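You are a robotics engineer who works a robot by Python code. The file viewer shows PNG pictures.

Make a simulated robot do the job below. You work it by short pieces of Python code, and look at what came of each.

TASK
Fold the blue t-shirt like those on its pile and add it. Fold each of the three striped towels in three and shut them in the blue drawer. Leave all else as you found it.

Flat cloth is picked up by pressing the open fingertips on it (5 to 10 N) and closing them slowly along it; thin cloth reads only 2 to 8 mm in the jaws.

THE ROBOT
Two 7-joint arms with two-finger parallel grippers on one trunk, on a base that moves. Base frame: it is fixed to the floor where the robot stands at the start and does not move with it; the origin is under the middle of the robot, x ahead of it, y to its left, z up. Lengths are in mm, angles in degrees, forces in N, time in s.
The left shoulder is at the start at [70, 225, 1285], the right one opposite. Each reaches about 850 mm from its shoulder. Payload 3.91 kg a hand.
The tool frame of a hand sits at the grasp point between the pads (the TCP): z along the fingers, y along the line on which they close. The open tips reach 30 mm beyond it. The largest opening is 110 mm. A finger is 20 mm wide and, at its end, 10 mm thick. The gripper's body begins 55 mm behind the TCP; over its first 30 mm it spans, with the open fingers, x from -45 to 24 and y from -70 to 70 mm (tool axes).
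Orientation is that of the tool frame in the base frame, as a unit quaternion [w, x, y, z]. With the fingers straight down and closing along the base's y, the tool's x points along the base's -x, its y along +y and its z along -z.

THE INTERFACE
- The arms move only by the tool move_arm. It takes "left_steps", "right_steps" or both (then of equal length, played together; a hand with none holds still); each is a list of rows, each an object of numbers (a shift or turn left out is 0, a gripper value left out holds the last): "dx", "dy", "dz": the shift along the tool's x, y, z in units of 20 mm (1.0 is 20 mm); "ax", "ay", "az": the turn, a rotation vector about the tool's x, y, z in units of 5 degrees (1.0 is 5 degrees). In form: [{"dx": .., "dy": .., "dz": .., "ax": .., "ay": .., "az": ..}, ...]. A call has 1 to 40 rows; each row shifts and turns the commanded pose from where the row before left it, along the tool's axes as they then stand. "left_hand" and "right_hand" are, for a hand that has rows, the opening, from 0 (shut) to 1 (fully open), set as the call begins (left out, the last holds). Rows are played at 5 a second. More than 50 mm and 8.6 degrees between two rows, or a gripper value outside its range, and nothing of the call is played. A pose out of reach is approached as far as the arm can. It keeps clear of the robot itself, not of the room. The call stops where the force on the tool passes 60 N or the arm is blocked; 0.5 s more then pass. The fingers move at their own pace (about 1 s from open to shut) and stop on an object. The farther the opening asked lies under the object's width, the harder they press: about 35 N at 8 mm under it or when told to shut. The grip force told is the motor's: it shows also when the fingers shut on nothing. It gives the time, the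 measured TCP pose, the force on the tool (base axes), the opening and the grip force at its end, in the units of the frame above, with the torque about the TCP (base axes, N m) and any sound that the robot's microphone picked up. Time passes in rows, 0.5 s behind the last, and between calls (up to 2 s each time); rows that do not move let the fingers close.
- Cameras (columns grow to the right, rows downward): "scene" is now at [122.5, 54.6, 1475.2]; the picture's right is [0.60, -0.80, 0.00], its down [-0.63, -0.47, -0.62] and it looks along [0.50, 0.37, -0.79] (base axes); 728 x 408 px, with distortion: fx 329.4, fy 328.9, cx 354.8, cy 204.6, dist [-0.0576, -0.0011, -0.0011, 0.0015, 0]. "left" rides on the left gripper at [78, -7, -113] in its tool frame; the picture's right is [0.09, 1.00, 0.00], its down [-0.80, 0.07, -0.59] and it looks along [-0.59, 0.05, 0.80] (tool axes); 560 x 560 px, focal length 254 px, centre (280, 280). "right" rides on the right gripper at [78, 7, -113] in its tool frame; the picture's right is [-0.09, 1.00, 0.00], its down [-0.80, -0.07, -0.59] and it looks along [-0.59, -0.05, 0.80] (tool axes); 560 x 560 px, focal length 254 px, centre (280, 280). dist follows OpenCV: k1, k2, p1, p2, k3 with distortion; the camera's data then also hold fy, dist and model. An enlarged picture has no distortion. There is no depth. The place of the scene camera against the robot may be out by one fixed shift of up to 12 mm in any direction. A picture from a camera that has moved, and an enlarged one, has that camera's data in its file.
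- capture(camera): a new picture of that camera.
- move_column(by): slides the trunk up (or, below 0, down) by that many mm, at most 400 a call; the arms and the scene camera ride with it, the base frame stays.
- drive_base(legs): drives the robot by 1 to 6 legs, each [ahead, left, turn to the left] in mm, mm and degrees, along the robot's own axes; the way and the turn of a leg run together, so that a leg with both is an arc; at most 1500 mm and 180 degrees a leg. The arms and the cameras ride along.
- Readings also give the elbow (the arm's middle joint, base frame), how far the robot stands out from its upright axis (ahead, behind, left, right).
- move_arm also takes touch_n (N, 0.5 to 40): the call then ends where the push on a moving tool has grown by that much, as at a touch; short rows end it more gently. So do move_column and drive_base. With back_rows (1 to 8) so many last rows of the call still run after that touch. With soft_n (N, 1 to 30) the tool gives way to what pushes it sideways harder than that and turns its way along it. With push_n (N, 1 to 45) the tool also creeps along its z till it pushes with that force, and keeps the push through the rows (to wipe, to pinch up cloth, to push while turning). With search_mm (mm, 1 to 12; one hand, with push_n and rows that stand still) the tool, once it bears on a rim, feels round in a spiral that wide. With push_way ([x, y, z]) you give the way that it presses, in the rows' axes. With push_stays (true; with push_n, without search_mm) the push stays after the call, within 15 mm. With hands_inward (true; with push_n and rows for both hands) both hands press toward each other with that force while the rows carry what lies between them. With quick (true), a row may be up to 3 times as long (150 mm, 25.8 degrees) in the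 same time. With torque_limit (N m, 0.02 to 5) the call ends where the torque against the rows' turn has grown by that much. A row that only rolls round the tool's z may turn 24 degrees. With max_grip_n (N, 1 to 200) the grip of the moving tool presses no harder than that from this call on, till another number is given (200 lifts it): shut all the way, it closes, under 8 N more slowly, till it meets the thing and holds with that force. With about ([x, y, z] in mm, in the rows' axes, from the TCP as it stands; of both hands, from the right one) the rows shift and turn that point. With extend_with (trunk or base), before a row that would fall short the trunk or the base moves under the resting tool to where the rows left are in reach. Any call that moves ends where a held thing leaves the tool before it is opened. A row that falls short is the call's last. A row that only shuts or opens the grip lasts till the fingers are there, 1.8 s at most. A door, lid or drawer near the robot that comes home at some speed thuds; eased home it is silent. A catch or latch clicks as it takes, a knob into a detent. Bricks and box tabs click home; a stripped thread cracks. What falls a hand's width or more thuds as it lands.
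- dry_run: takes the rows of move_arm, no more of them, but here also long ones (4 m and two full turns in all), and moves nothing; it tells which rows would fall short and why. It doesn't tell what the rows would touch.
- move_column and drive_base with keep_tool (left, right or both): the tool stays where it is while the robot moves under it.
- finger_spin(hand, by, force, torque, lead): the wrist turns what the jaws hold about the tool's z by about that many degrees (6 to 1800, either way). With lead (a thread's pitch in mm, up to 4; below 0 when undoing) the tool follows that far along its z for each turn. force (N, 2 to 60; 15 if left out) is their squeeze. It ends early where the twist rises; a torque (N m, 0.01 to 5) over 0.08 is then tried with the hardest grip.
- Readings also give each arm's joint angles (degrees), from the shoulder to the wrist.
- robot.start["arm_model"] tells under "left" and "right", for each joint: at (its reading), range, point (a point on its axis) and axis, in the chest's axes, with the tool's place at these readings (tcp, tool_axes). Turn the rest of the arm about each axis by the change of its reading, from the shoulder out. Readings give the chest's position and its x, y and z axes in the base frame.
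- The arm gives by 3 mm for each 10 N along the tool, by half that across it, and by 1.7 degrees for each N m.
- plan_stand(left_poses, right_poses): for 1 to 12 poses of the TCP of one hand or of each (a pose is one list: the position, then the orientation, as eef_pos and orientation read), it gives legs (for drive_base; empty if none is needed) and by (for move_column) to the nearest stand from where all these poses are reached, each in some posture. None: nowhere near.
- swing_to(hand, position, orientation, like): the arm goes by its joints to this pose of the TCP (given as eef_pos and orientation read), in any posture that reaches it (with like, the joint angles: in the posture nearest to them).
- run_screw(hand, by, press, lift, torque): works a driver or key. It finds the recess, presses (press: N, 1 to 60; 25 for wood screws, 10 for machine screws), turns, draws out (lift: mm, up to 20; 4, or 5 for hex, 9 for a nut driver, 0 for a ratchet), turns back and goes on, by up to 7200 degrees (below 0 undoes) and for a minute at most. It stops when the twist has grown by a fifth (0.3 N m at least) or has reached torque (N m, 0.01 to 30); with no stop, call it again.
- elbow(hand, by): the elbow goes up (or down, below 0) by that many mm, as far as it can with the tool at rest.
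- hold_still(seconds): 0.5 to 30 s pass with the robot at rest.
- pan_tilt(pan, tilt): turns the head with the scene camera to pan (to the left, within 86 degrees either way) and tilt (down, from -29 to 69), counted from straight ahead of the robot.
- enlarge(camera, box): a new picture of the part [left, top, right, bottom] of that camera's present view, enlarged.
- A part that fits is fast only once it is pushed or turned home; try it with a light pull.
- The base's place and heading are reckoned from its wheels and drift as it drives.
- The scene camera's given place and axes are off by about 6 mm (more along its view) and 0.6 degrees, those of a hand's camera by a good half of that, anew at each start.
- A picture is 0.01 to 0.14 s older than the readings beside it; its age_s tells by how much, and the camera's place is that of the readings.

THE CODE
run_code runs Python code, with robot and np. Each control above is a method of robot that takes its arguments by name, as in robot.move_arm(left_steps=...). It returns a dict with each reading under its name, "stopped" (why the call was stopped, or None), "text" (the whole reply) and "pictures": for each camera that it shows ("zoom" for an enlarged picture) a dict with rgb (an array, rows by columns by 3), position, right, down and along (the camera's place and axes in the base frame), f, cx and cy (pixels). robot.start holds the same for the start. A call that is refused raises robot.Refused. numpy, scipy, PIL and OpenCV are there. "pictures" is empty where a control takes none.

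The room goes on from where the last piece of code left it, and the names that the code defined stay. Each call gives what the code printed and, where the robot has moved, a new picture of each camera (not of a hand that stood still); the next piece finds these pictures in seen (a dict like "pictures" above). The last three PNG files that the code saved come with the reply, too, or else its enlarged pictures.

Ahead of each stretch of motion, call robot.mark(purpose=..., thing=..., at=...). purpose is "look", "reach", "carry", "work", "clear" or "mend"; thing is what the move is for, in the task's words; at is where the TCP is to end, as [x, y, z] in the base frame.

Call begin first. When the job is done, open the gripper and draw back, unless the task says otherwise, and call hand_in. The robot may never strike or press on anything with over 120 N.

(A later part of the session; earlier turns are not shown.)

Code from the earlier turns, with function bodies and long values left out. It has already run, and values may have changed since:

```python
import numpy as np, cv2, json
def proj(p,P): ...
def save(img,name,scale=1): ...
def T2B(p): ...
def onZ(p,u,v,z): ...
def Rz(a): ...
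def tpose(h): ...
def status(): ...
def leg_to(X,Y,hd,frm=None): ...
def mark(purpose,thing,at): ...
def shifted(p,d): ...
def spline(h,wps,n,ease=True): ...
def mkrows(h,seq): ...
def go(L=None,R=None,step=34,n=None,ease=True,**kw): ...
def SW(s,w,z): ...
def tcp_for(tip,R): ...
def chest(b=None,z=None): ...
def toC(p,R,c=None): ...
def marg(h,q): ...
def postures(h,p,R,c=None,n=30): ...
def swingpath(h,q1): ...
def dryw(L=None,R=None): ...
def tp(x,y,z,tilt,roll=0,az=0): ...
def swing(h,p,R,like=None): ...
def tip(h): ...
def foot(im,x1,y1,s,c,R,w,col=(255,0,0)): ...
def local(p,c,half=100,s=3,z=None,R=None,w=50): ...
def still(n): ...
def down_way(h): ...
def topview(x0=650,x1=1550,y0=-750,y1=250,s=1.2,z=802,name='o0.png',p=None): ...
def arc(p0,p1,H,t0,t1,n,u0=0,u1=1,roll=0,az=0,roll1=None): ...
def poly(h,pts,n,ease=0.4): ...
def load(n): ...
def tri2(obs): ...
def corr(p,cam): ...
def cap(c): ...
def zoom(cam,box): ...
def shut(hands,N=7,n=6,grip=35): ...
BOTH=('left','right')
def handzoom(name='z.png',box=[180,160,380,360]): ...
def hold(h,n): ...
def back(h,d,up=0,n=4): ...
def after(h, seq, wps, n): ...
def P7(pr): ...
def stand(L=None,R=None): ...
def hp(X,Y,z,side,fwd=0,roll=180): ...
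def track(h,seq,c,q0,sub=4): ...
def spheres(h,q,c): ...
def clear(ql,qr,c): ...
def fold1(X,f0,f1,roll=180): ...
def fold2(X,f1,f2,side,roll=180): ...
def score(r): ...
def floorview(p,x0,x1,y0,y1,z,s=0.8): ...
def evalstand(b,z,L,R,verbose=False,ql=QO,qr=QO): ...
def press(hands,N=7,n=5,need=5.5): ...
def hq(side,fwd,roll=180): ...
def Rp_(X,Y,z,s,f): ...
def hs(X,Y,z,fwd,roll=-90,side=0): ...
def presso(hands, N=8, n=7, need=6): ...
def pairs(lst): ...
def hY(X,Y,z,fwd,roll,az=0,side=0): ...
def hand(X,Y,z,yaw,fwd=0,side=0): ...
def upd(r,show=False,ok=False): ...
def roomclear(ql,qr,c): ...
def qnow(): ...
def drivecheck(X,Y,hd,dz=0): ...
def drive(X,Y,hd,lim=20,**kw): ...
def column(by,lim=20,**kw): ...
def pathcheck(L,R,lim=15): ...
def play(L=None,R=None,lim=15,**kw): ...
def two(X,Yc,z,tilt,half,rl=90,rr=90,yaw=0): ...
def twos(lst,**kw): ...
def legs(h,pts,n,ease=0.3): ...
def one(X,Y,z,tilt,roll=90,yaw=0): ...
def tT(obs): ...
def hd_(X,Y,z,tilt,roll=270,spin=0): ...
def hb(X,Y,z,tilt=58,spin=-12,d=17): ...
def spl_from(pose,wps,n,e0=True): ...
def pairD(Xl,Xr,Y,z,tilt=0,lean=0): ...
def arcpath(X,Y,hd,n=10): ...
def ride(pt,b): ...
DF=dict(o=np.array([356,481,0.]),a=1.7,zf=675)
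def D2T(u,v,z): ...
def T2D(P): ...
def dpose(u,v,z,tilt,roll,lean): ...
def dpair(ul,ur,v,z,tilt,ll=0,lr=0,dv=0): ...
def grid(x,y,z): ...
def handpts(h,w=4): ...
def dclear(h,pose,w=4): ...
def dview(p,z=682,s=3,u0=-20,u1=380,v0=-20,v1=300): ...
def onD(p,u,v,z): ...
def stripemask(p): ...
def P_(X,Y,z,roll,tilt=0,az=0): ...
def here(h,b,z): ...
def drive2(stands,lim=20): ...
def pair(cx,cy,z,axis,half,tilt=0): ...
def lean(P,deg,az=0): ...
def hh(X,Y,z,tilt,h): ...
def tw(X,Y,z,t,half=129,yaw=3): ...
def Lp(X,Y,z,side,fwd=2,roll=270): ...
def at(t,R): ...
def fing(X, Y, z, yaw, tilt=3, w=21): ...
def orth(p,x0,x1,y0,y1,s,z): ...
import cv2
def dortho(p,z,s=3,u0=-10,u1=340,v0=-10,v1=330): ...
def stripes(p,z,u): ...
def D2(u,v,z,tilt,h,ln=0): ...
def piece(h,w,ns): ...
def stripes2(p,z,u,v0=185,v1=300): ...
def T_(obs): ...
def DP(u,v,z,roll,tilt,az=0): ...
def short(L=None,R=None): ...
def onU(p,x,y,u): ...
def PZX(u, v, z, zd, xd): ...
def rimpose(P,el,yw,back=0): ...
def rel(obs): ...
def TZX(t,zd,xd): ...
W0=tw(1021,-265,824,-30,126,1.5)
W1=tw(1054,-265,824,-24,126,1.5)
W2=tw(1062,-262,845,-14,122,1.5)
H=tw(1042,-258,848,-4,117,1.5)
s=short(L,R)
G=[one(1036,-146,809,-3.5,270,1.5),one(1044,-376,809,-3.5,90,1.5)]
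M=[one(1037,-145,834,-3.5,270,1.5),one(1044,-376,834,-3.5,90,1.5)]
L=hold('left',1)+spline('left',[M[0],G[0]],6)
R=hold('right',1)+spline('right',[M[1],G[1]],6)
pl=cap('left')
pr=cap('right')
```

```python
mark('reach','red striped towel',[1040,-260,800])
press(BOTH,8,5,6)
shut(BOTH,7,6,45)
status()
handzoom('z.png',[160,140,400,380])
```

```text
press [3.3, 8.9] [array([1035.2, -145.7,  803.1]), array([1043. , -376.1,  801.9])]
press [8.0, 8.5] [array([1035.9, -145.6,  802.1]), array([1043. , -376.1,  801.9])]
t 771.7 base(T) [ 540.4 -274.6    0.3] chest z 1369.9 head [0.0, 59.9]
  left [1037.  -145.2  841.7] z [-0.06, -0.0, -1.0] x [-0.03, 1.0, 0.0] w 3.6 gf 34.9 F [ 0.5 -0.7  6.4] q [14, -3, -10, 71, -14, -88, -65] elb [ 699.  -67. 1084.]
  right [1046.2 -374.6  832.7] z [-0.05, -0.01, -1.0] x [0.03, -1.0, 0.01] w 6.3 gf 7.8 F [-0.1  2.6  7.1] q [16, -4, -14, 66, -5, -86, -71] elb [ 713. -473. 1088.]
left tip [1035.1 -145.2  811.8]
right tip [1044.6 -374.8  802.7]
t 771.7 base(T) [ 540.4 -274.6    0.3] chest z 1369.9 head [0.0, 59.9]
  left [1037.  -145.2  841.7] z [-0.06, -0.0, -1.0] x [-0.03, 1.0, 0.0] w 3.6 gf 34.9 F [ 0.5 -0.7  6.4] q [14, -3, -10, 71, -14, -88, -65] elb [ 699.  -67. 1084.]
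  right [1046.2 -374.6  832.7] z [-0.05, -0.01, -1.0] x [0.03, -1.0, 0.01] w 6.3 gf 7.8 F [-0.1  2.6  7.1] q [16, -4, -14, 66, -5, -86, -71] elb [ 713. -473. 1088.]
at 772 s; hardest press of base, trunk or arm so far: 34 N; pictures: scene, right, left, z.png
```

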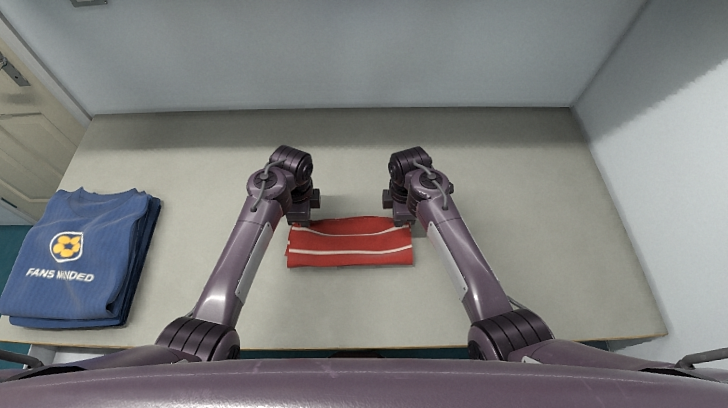

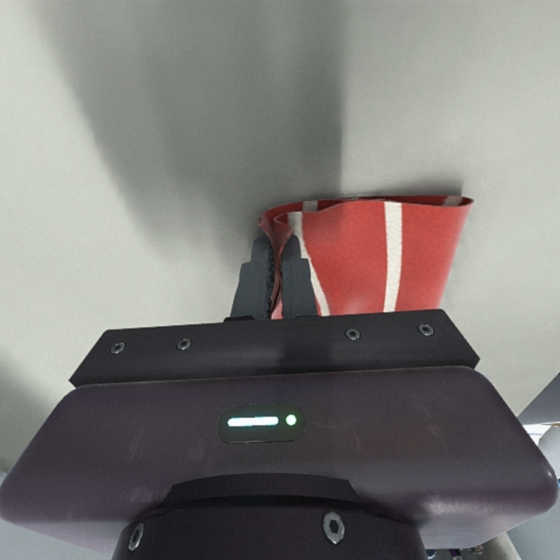

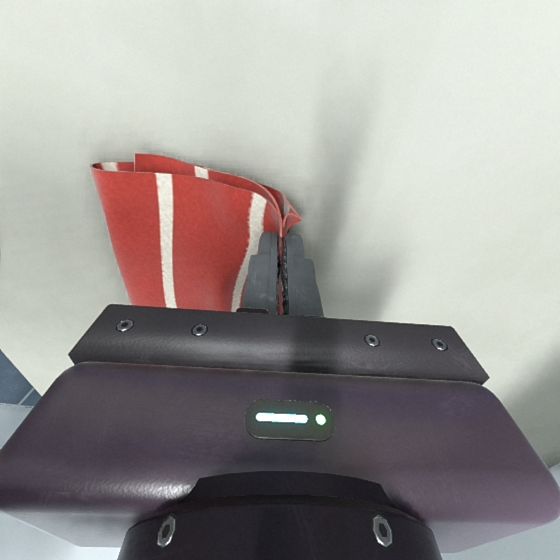

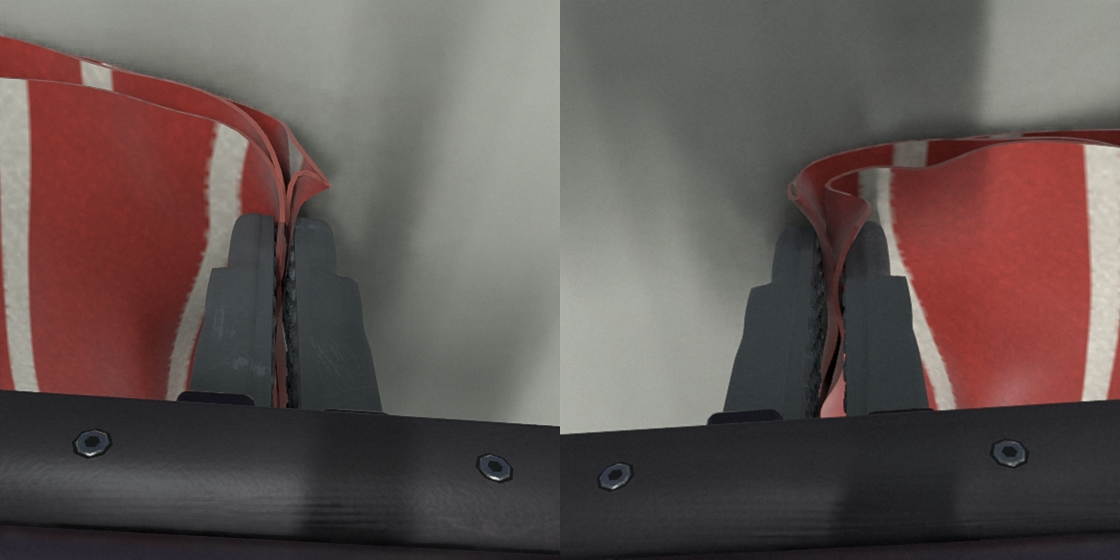

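```python
handzoom('z.png',[220,170,340,290])
```

```text
at 772 s; hardest press of base, trunk or arm so far: 34 N; pictures: z.png
```

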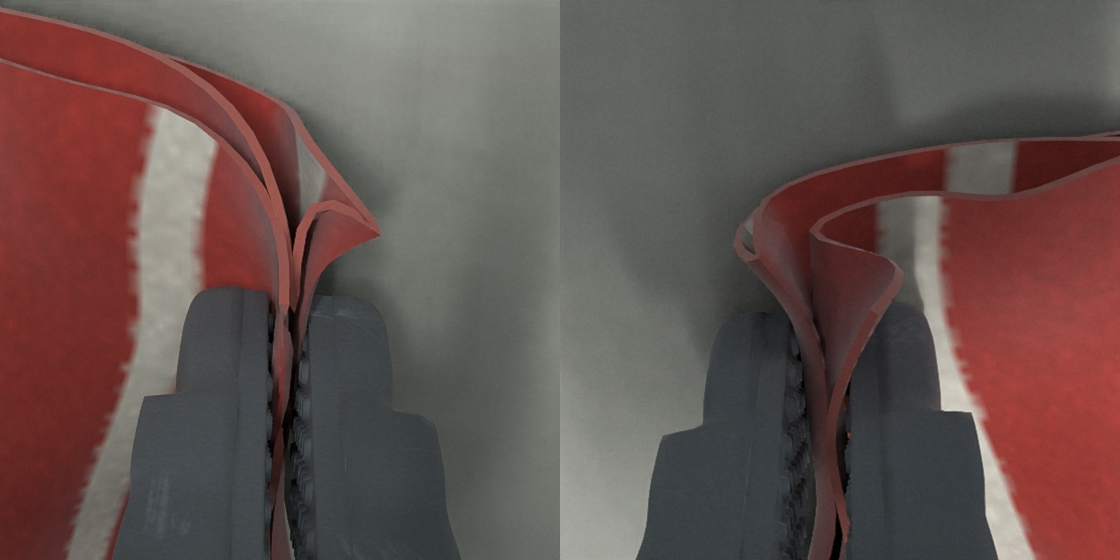

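```python
def pr(X,z,t,yaw=1.5,half=115,Y=-260): return two(X,Y,z,t,half,270,90,yaw)
W=[pr(1034,836,-20,2),pr(1008,885,-20,1.5),pr(950,935,-8,1),pr(870,972,10,0)]
L=spline('left',[w[0] for w in W],16);R=spline('right',[w[1] for w in W],16)
print(short(L,R))
# towel corner vs pile on the drive
b=np.array([540.4,-274.6,0.3]);l=leg_to(510,-85,92,frm=b);x=b.copy()
for k in range(21):
    c=np.array([x[0],x[1],0])+Rz(x[2])@np.array([330,-138,0])
    print(k,x.round(),c[:2].round(),round(np.hypot(max(750-c[0],0),max(225-c[1],0))),end=' | ')
    x=x+np.r_[(Rz(x[2]+l[2]/40)@np.array([l[0],l[1],0]))[:2]/20,l[2]/20]
```

```text
OK
0 [ 540. -275.    0.] [ 871. -411.] 636 | 1 [ 546. -266.    5.] [ 887. -375.] 600 | 2 [ 552. -256.    9.] [ 900. -338.] 563 | 3 [ 556. -247.   14.] [ 910. -301.] 526 | 4 [ 560. -237.   19.] [ 917. -262.] 487 | 5 [ 563. -226.   23.] [ 921. -223.] 448 | 6 [ 565. -216.   28.] [ 922. -184.] 409 | 7 [ 567. -205.   32.] [ 919. -145.] 370 | 8 [ 567. -195.   37.] [ 914. -106.] 331 | 9 [ 567. -184.   42.] [905. -68.] 293 | 10 [ 565. -173.   46.] [893. -31.] 256 | 11 [ 563. -163.   51.] [879.   5.] 220 | 12 [ 560. -153.   55.] [861.  40.] 185 | 13 [ 556. -143.   60.] [841.  74.] 151 | 14 [ 552. -133.   64.] [819. 106.] 119 | 15 [ 547. -124.   69.] [793. 135.] 90 | 16 [ 541. -115.   74.] [766. 163.] 62 | 17 [ 534. -106.   78.] [736. 189.] 39 | 18 [526. -99.  83.] [705. 212.] 47 | 19 [519. -91.  87.] [671. 232.] 79 | 20 [510. -85.  92.] [636. 250.] 114 |
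at 772 s; hardest press of base, trunk or arm so far: 34 N; pictures: scene
```

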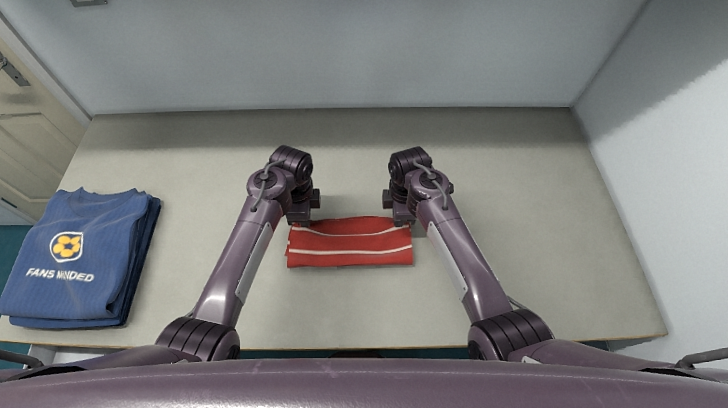

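```python
mark('carry','red striped towel',W[-1][0][0])
play(L,R)
status()
handzoom('z.png',[130,60,430,360])
```

```text
t 775.8 base(T) [ 540.4 -274.6    0.3] chest z 1369.3 head [0.0, 59.9]
  left [ 865.7 -145.5 1000.3] z [0.17, -0.0, -0.99] x [0.0, 1.0, -0.0] w 3.4 gf 34.9 F [ 0.9 -0.   1. ] q [-23, 8, -17, 134, -16, -100, -56] elb [ 511.  -17. 1087.]
  right [ 864.6 -375.6  998.7] z [0.16, 0.0, -0.99] x [-0.0, -1.0, -0.0] w 2.9 gf 34.7 F [-0.8  0.8  0. ] q [-17, 16, -29, 132, 0, -102, -56] elb [ 546. -572. 1085.]
t 775.8 base(T) [ 540.4 -274.6    0.3] chest z 1369.3 head [0.0, 59.9]
  left [ 865.7 -145.5 1000.3] z [0.17, -0.0, -0.99] x [0.0, 1.0, -0.0] w 3.4 gf 34.9 F [ 0.9 -0.   1. ] q [-23, 8, -17, 134, -16, -100, -56] elb [ 511.  -17. 1087.]
  right [ 864.6 -375.6  998.7] z [0.16, 0.0, -0.99] x [-0.0, -1.0, -0.0] w 2.9 gf 34.7 F [-0.8  0.8  0. ] q [-17, 16, -29, 132, 0, -102, -56] elb [ 546. -572. 1085.]
at 777 s; hardest press of base, trunk or arm so far: 34 N; pictures: scene, right, left, z.png
```

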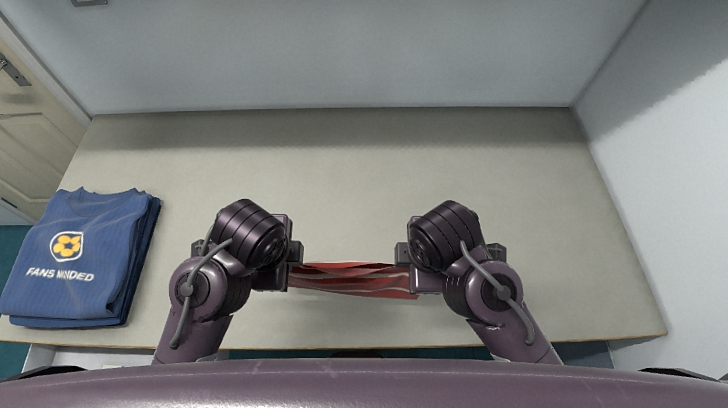

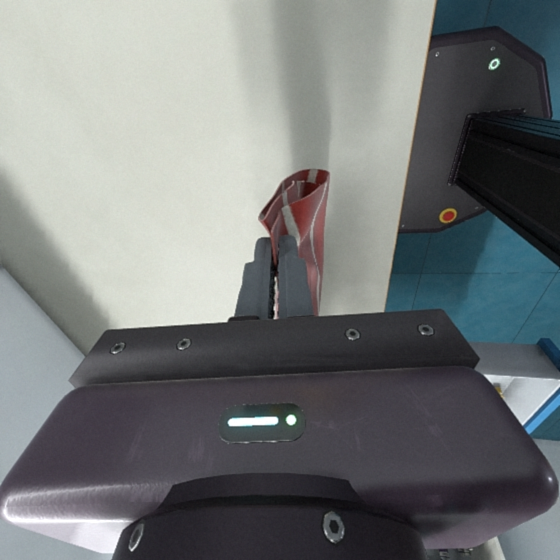

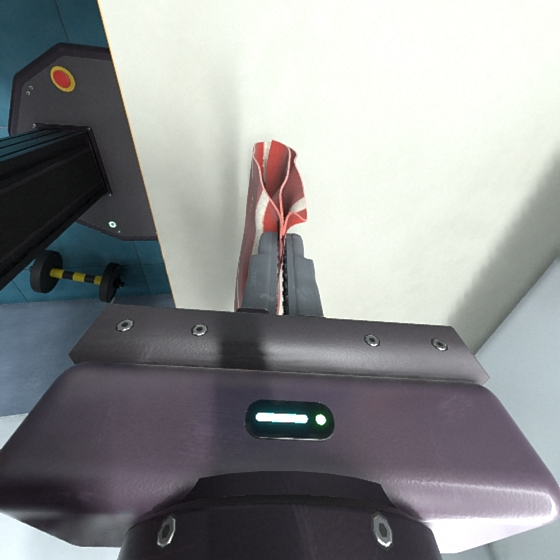

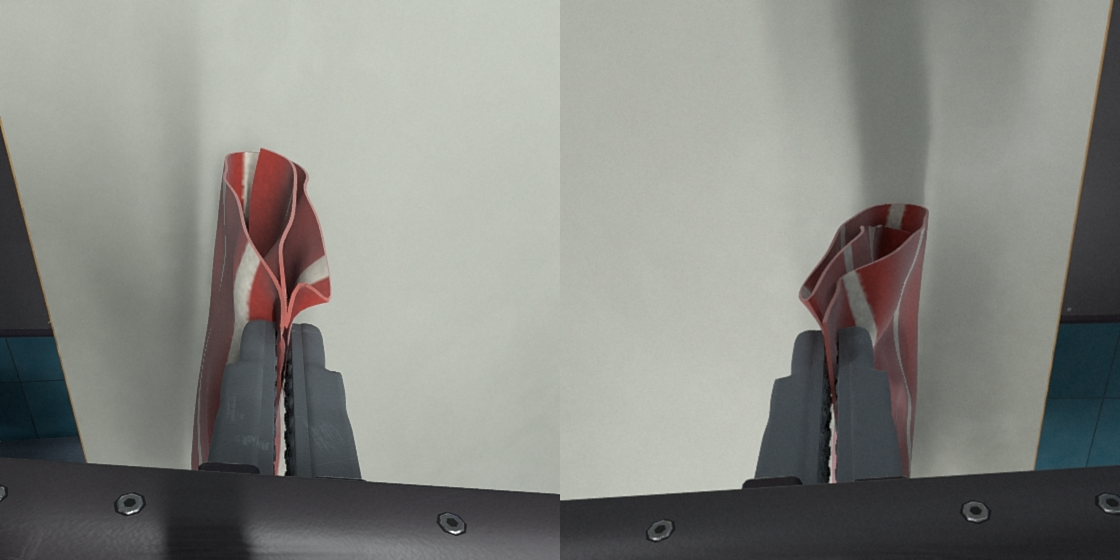

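```python
mark('carry','red striped towel',[385,245,1000])
r=drive2([(510,-85,92)])
print(r['stopped']); status()
```

```text
clearance wall,back,shelf,mast-table,mast-drawer,base-shelves,dumbbell [337. 448. 247. 103. 153. 173. 229.]
cut short: leg 1
t 781.8 base(T) [502.9 -82.9  95. ] chest z 1369.3 head [0.0, 59.9]
  left [ 346.9  228.8 1000.7] z [-0.01, 0.17, -0.98] x [-1.0, -0.08, -0.0] w 3.4 gf 35.2 F [-1.1  2.7  2.3] q [-23, 8, -17, 134, -16, -100, -56] elb [ 247. -134. 1087.]
  right [576.5 246.5 999.1] z [-0.02, 0.16, -0.99] x [1.0, 0.08, -0.0] w 2.9 gf 35.0 F [-1.3 -1.3  0.5] q [-17, 16, -29, 132, 0, -102, -56] elb [ 799.  -54. 1085.]
None
t 781.8 base(T) [502.9 -82.9  95. ] chest z 1369.3 head [0.0, 59.9]
  left [ 346.9  228.8 1000.7] z [-0.01, 0.17, -0.98] x [-1.0, -0.08, -0.0] w 3.4 gf 35.2 F [-1.1  2.7  2.3] q [-23, 8, -17, 134, -16, -100, -56] elb [ 247. -134. 1087.]
  right [576.5 246.5 999.1] z [-0.02, 0.16, -0.99] x [1.0, 0.08, -0.0] w 2.9 gf 35.0 F [-1.3 -1.3  0.5] q [-17, 16, -29, 132, 0, -102, -56] elb [ 799.  -54. 1085.]
at 782 s; hardest press of base, trunk or arm so far: 34 N; pictures: scene, right, left
```

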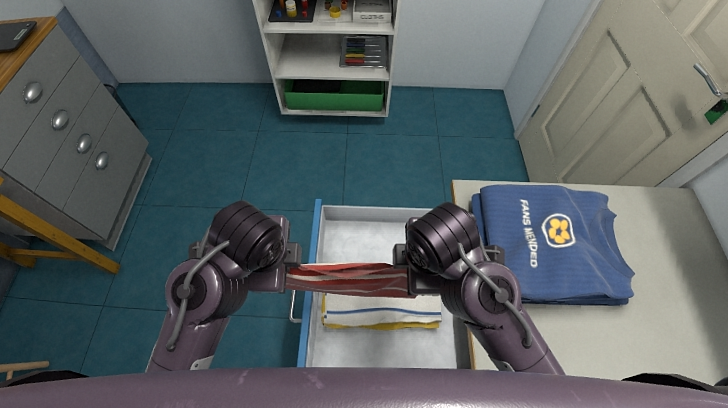

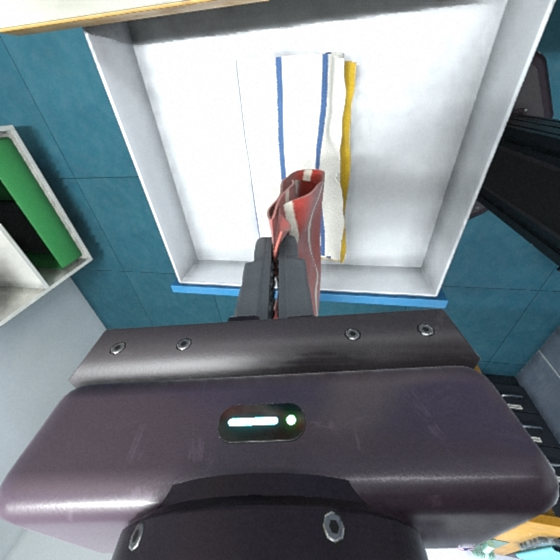

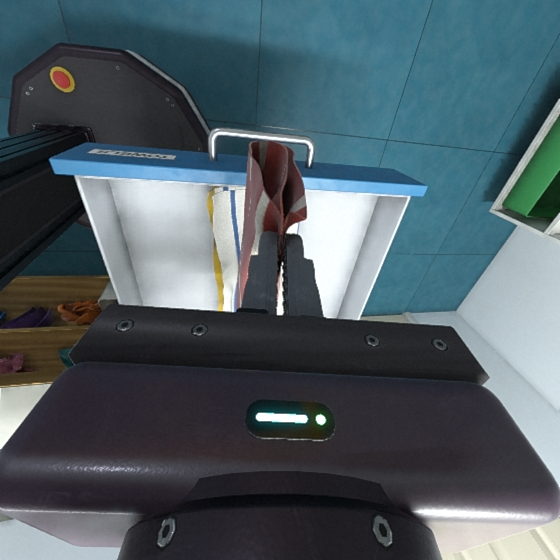

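```python
pR=cap('right');pL=cap('left');pS=cap('scene')
za=zoom('right',[150,250,220,320]);zb=zoom('right',[400,260,470,330])
def dot(z,pts):
    im=np.ascontiguousarray(z['rgb']).copy()
    for P in pts:
        uv=proj(z,T2B(np.array([D2T(*P)])))[0];cv2.circle(im,(int(uv[0]),int(uv[1])),4,(255,0,0),1)
    return im
save(np.hstack([dot(za,[(0,0,760)]),dot(zb,[(0,446,760)])]),'a.png')
save(dview(pR,760,1.6,-60,400,-40,490),'b.png')
```

```text
at 782 s; hardest press of base, trunk or arm so far: 34 N; pictures: a.png, b.png
```

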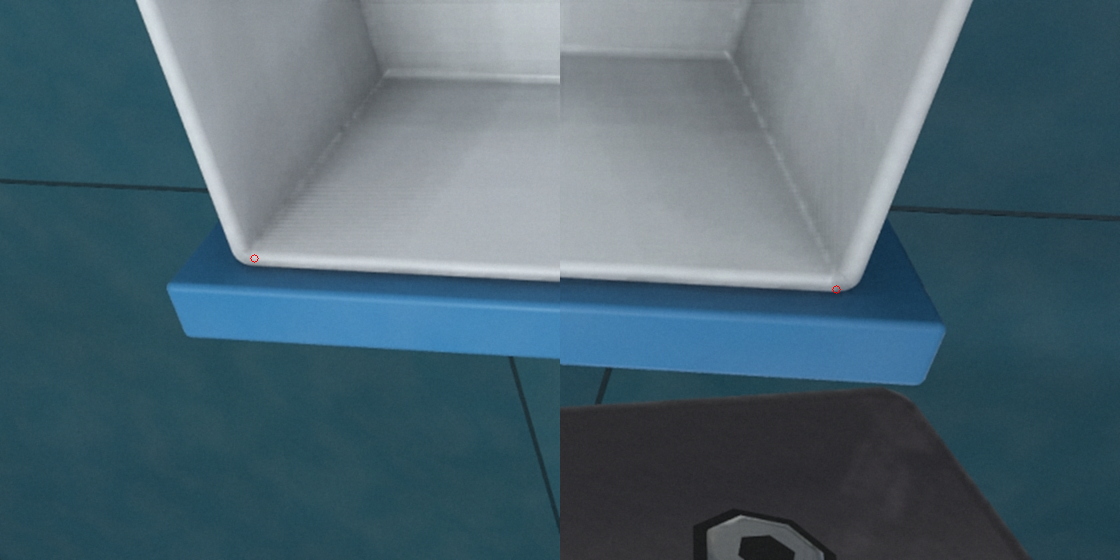

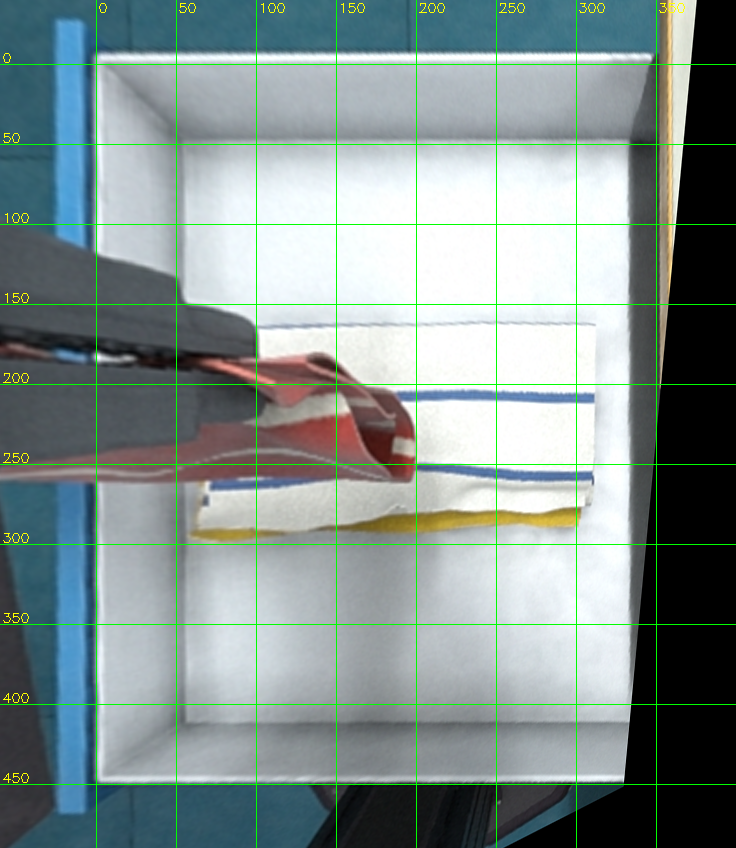

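```python
A=onZ(za,252,247,760);B=onZ(zb,842-560,272,760)
print(A,B,np.linalg.norm(A-B),np.degrees(np.arctan2(B[0]-A[0],A[1]-B[1])))
DF['o']=np.array([A[0],A[1],0.]);DF['a']=float(np.degrees(np.arctan2(B[0]-A[0],A[1]-B[1])))
print(DF)
save(dview(pR,692,2,-40,400,60,400),'a.png')
save(dview(pL,692,2,-40,400,60,400),'b.png')
save(dview(pS,692,2,-40,400,-20,460),'c.png')
print(T2D(tip('left')),T2D(tip('right')))
```

```text
[366.5 479.2 760. ] [389.3  34.4 760. ] 445.4052706327003 2.939594425034699
{'o': array([366.5, 479.2,   0. ]), 'a': 2.939594425034699, 'zf': 675}
[[-32.5 243.8 971.2]] [[197.6 238.3 969.5]]
at 782 s; hardest press of base, trunk or arm so far: 34 N; pictures: a.png, b.png, c.png
```

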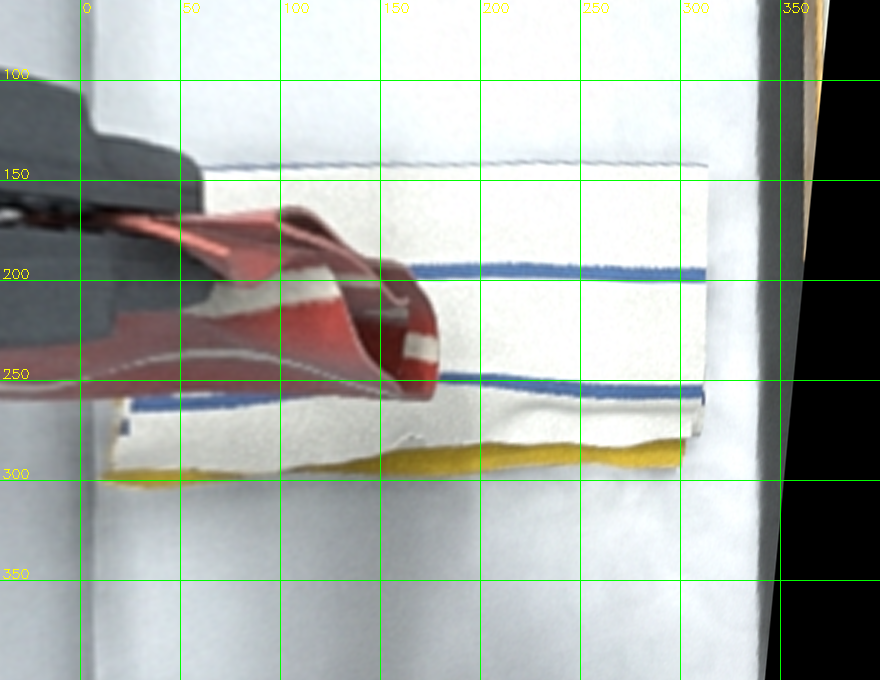

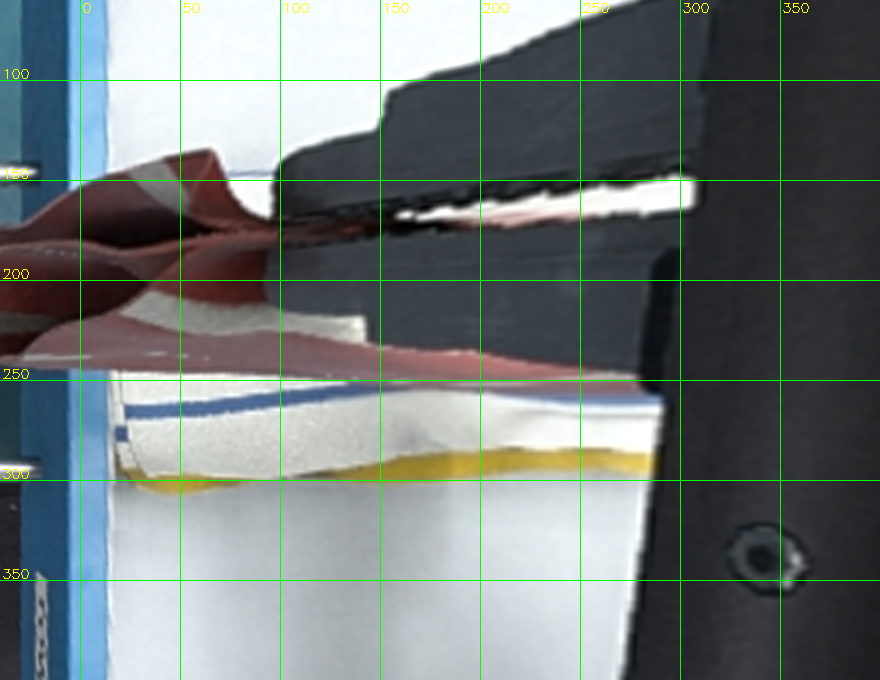

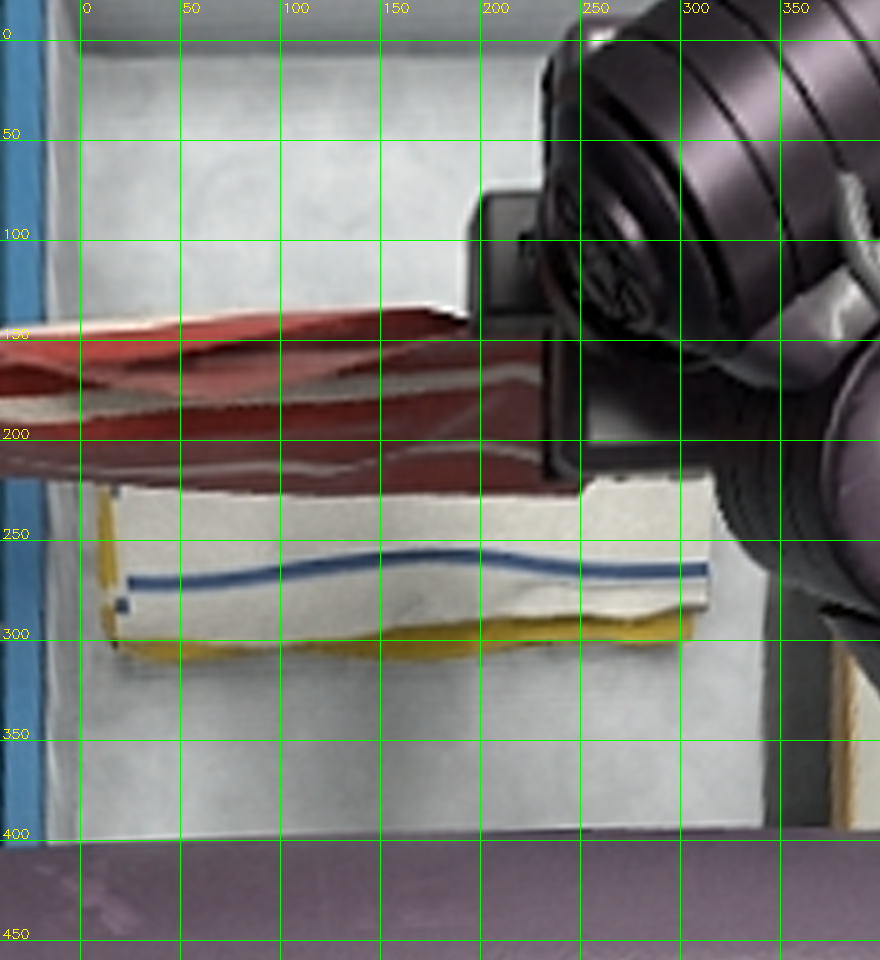

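```python
for ul,ur,ll,lr in [(46,276,-4,14),(50,280,0,0),(50,280,0,6),(50,280,-2,10),(46,276,0,6)]:
    print(ul,ur,ll,lr)
    for v,z,t in [(128,840,22),(155,803,25),(192,777,28),(235,742,30),(268,716,31),(304,716,31),(325,750,31)]:
        a,b=dpair(ul,ur,v,z,t,ll,lr)
        print('  ',v,z,dclear('left',a,21),dclear('right',b,21))
```

```text
46 276 -4 14
   128 840 {} {}
   155 803 {} {}
   192 777 {'front': 35} {}
   235 742 {'front': 26} {}
   268 716 {'front': 25, 'floor': 25} {'floor': 23}
   304 716 {'front': 25, 'near': 23, 'floor': 25} {'near': 21, 'floor': 23}
   325 750 {'front': 28, 'near': 23} {'near': 17}
50 280 0 0
   128 840 {} {}
   155 803 {} {}
   192 777 {} {'pile': 21}
   235 742 {'front': 27} {'pile': 26}
   268 716 {'front': 26, 'floor': 25} {'table': 20, 'floor': 25}
   304 716 {'front': 26, 'near': 24, 'floor': 25} {'table': 20, 'near': 24, 'floor': 25}
   325 750 {'front': 29, 'near': 25} {'near': 25}
50 280 0 6
   128 840 {} {}
   155 803 {} {}
   192 777 {} {'pile': 31}
   235 742 {'front': 27} {'pile': 27}
   268 716 {'front': 26, 'floor': 25} {'table': 29, 'floor': 24}
   304 716 {'front': 26, 'near': 24, 'floor': 25} {'table': 29, 'near': 22, 'floor': 24}
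   325 750 {'front': 29, 'near': 25} {'near': 21}
50 280 -2 10
   128 840 {} {}
   155 803 {} {}
   192 777 {} {'pile': 39}
   235 742 {'front': 28} {'pile': 32}
   268 716 {'front': 27, 'floor': 25} {'table': 36, 'floor': 24}
   304 716 {'front': 27, 'near': 23, 'floor': 25} {'table': 36, 'near': 21, 'floor': 24}
   325 750 {'front': 30, 'near': 24} {'near': 19}
46 276 0 6
   128 840 {} {}
   155 803 {} {}
   192 777 {'front': 36} {'pile': 32}
   235 742 {'front': 23} {'pile': 28}
   268 716 {'front': 22, 'floor': 25} {'table': 30, 'floor': 24}
   304 716 {'front': 22, 'near': 24, 'floor': 25} {'table': 30, 'near': 22, 'floor': 24}
   325 750 {'front': 25, 'near': 25} {'near': 21}
at 782 s; hardest press of base, trunk or arm so far: 34 N; pictures: none, as the robot has not moved
```

```python
def dp(v,z,t,dv=0,ul=50,ur=280,ll=0,lr=4): return dpair(ul,ur,v,z,t,ll,lr,dv)
W=[dp(190,935,14,0,25,255,0,1),dp(138,875,19,0,48,278,0,3),dp(130,838,22)]
L=spline('left',[w[0] for w in W],12);R=spline('right',[w[1] for w in W],12)
L=L+[L[-1]]*2;R=R+[R[-1]]*2
print(short(L,R))
print([dclear('left',p) for p in L[::2]],[dclear('right',p) for p in R[::2]])
mark('carry','red striped towel',W[-1][0][0])
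play(L,R)
pR=cap('right');pL=cap('left');pS=cap('scene')
save(dview(pS,725,2,-40,400,0,400),'c.png')
handzoom('z.png',[130,60,430,360])
print(T2D(tip('left')),T2D(tip('right')))
```

```text
OK
[{}, {}, {}, {}, {}, {}, {}] [{}, {}, {}, {}, {}, {}, {}]
t 785.6 base(T) [503.  -82.9  95. ] chest z 1369.3 head [0.0, 59.9]
  left [424.  340.8 865.8] z [-0.02, 0.37, -0.93] x [-1.0, -0.05, 0.0] w 3.4 gf 34.9 F [-0.7  1.3  1.6] q [8, 20, -50, 97, -7, -72, -32] elb [ 179.   11. 1087.]
  right [651.  353.2 865.7] z [0.05, 0.38, -0.92] x [1.0, 0.05, 0.07] w 2.9 gf 35.4 F [-0.6 -2.5 -0.8] q [-13, 21, -23, 106, 4, -68, -63] elb [ 823.  -29. 1089.]
[[ 50.3 130.  838. ]] [[279.6 129.2 838. ]]
at 786 s; hardest press of base, trunk or arm so far: 34 N; pictures: scene, right, left, c.png, z.png
```

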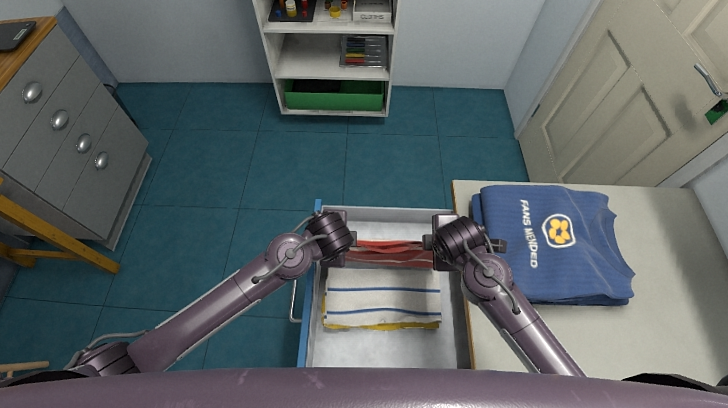

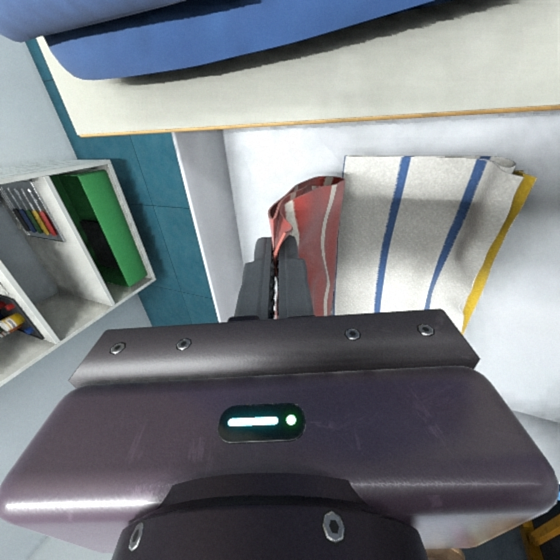

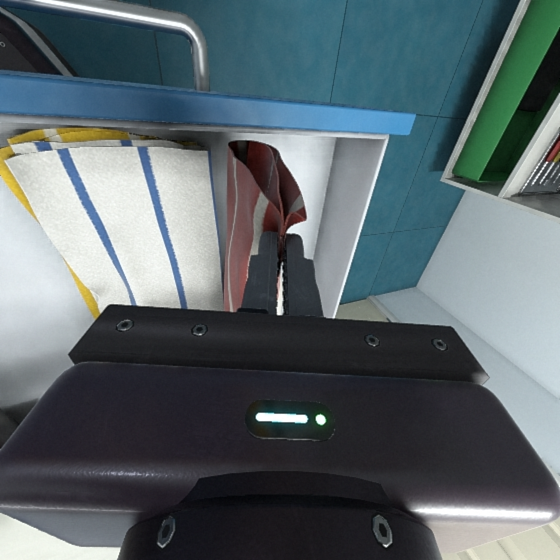

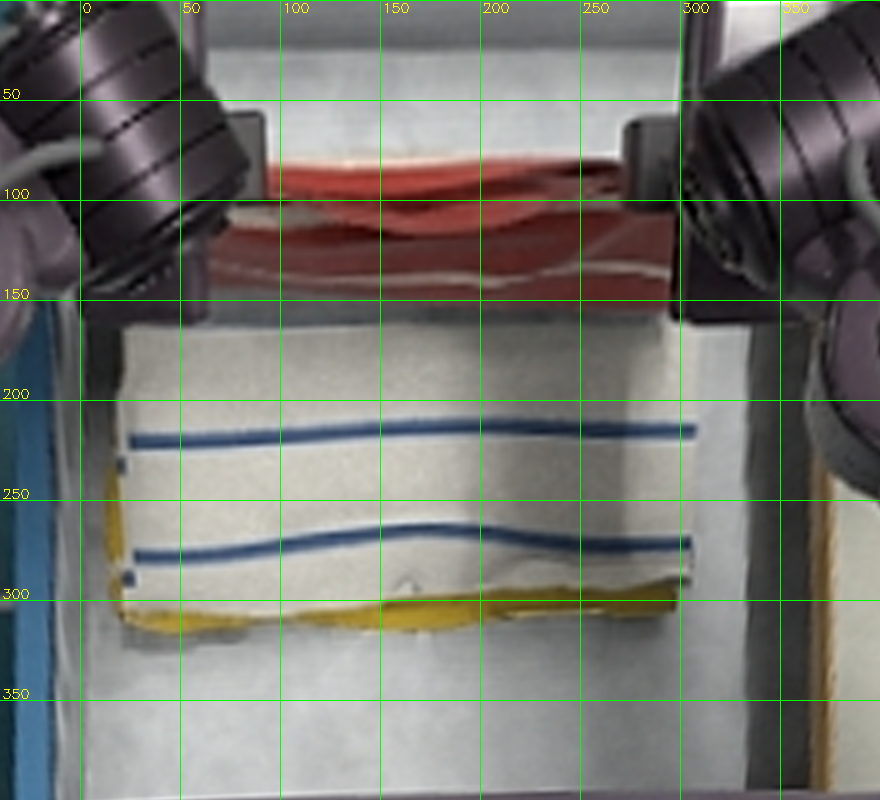

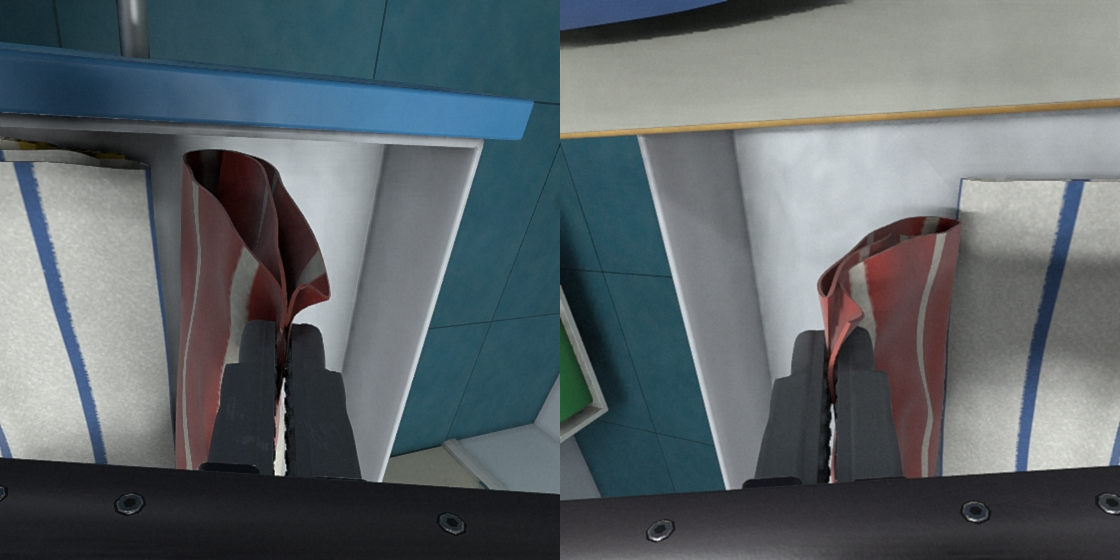

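```python
zl=zoom('left',[130,60,430,360]);zr=zoom('right',[130,60,430,360])
for z in (705,715,725,735):
    print(z,'L near',T2D(onZ(zl,184,155,z))[0].round(),'L far',T2D(onZ(zl,262,160,z))[0].round(),'R near',T2D(onZ(zr,400,224,z))[0].round(),'R far',T2D(onZ(zr,345,220,z))[0].round())
zs=zoom('scene',[310,200,470,340]);save(zs['rgb'],'s.png')
save(np.hstack([zoom('left',[210,120,320,230])['rgb'],zoom('right',[250,150,360,260])['rgb']]),'z.png')
```

```text
705 L near [ 14. 132. 705.] L far [ 15.  90. 705.] R near [295. 145. 705.] R far [297. 115. 705.]
715 L near [ 12. 134. 715.] L far [ 13.  94. 715.] R near [297. 146. 715.] R far [299. 118. 715.]
725 L near [ 10. 136. 725.] L far [ 12.  98. 725.] R near [299. 148. 725.] R far [301. 120. 725.]
735 L near [  9. 138. 735.] L far [ 10. 102. 735.] R near [301. 150. 735.] R far [303. 123. 735.]
at 786 s; hardest press of base, trunk or arm so far: 34 N; pictures: s.png, z.png
```

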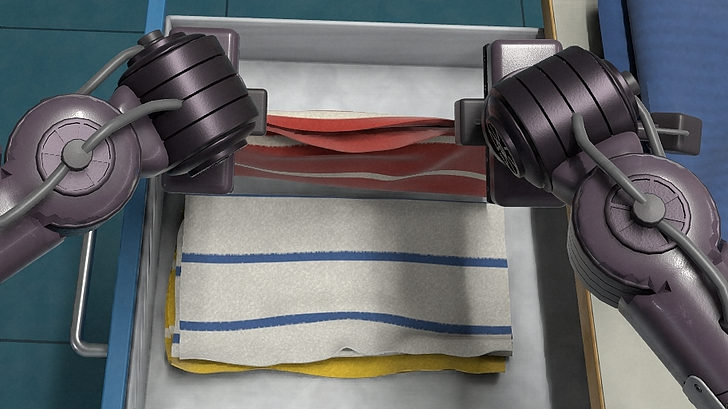

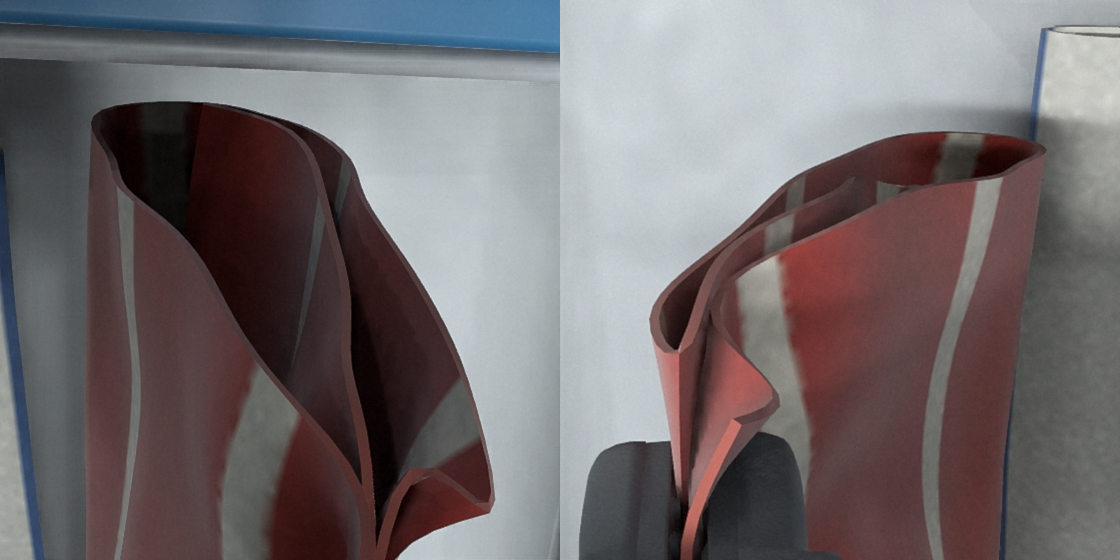

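```python
W=[dp(134,812,24,8,52,282),dp(150,799,26,7,52,282),dp(180,791,27,4,52,282)]
L=spline('left',[w[0] for w in W],8,False);R=spline('right',[w[1] for w in W],8,False)
print(short(L,R),[dclear('left',p) for p in L[::2]],[dclear('right',p) for p in R[::2]])
mark('carry','red striped towel',W[-1][0][0])
play(L,R)
zs=zoom('scene',[310,200,470,340]);save(zs['rgb'],'s.png')
handzoom('z.png',[130,60,430,360])
print(T2D(tip('left')),T2D(tip('right')))
```

```text
OK [{}, {}, {}, {}] [{}, {}, {}, {}]
t 788.2 base(T) [503.  -82.9  95. ] chest z 1369.4 head [0.0, 59.9]
  left [428.4 285.1 818. ] z [-0.02, 0.46, -0.89] x [-1.0, -0.05, -0.01] w 3.4 gf 34.6 F [-0.7  1.3  1.3] q [12, 28, -73, 96, 14, -63, -29] elb [ 143.   18. 1103.]
  right [655.8 300.1 817.8] z [0.04, 0.46, -0.89] x [1.0, 0.04, 0.07] w 2.9 gf 35.1 F [-0.2 -0.9 -1.4] q [-19, 27, -33, 104, 19, -54, -63] elb [ 854.  -55. 1107.]
[[ 52.  183.4 791.3]] [[281.7 180.1 791.1]]
at 788 s; hardest press of base, trunk or arm so far: 34 N; pictures: scene, right, left, s.png, z.png
```

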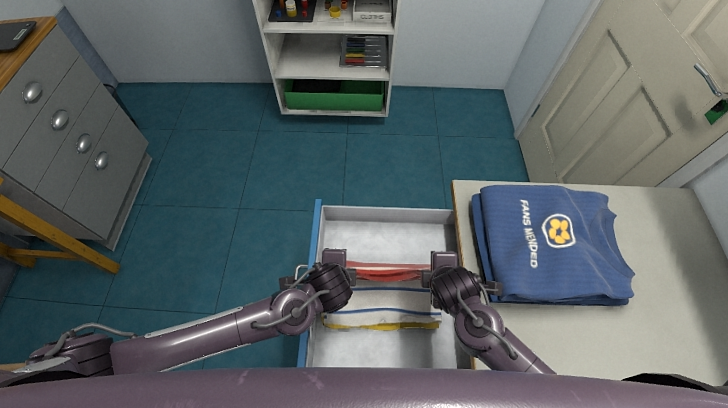

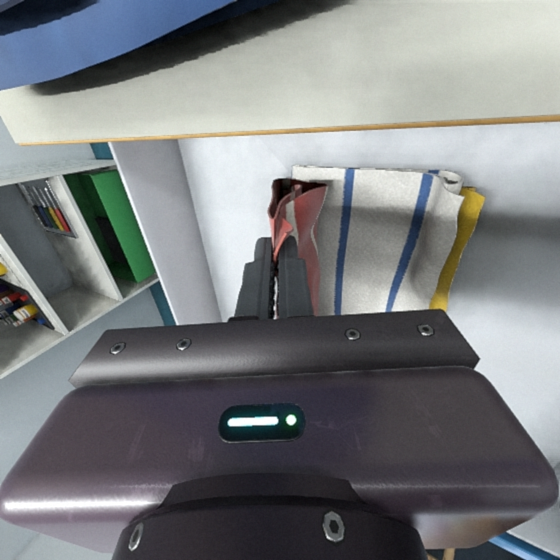

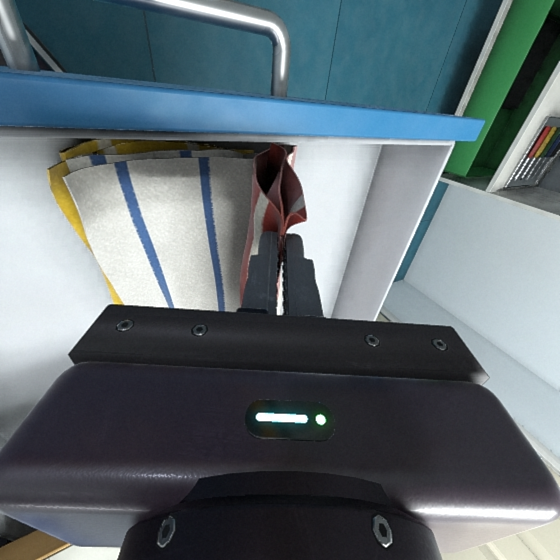

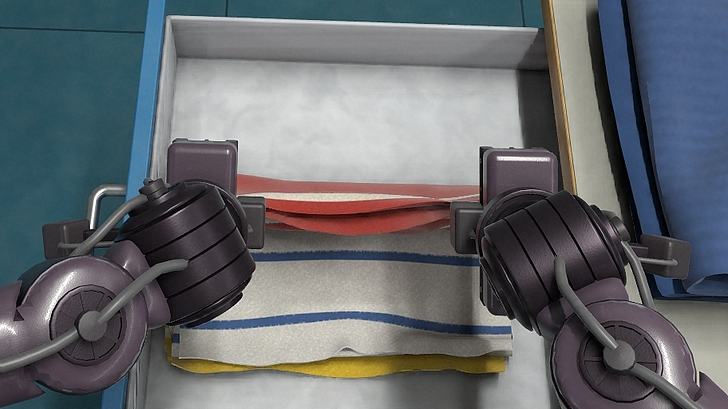

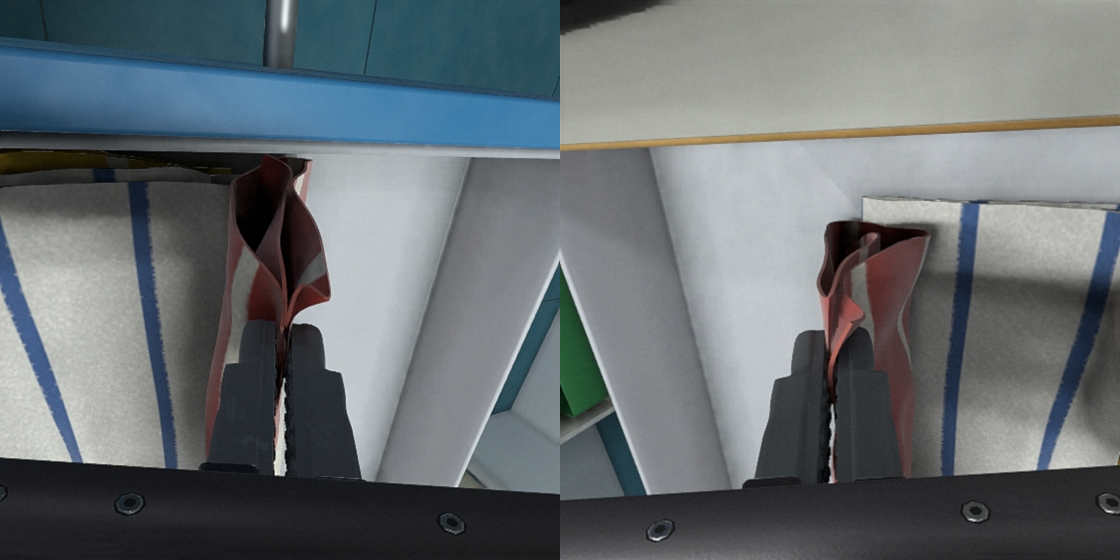

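```python
W=[dp(168,812,26,5,52,282),dp(140,819,25,10,52,282)]
L=spline('left',[w[0] for w in W],5);R=spline('right',[w[1] for w in W],5)
mark('mend','red striped towel',W[-1][0][0])
play(L,R)
zs=zoom('scene',[310,200,470,340]);save(zs['rgb'],'s.png')
zl=zoom('left',[190,90,370,270]);zr=zoom('right',[200,110,380,290]);save(np.hstack([zl['rgb'],zr['rgb']]),'z.png')
print(T2D(tip('left')),T2D(tip('right')))
```

```text
t 789.7 base(T) [503.  -82.9  95. ] chest z 1369.4 head [0.0, 59.9]
  left [427.3 318.9 845.4] z [-0.02, 0.42, -0.91] x [-1.0, -0.05, 0.0] w 3.4 gf 35.5 F [-0.5  2.1  3.5] q [10, 25, -61, 97, 3, -67, -31] elb [ 157.   15. 1096.]
  right [653.9 340.8 845.7] z [0.03, 0.42, -0.91] x [1.0, 0.05, 0.06] w 2.9 gf 35.4 F [-1.4 -1.8 -3.2] q [-15, 23, -26, 105, 8, -61, -62] elb [ 835.  -39. 1096.]
[[ 52.4 150.6 818.2]] [[281.6 140.4 818.5]]
at 791 s; hardest press of base, trunk or arm so far: 34 N; pictures: scene, right, left, s.png, z.png
```

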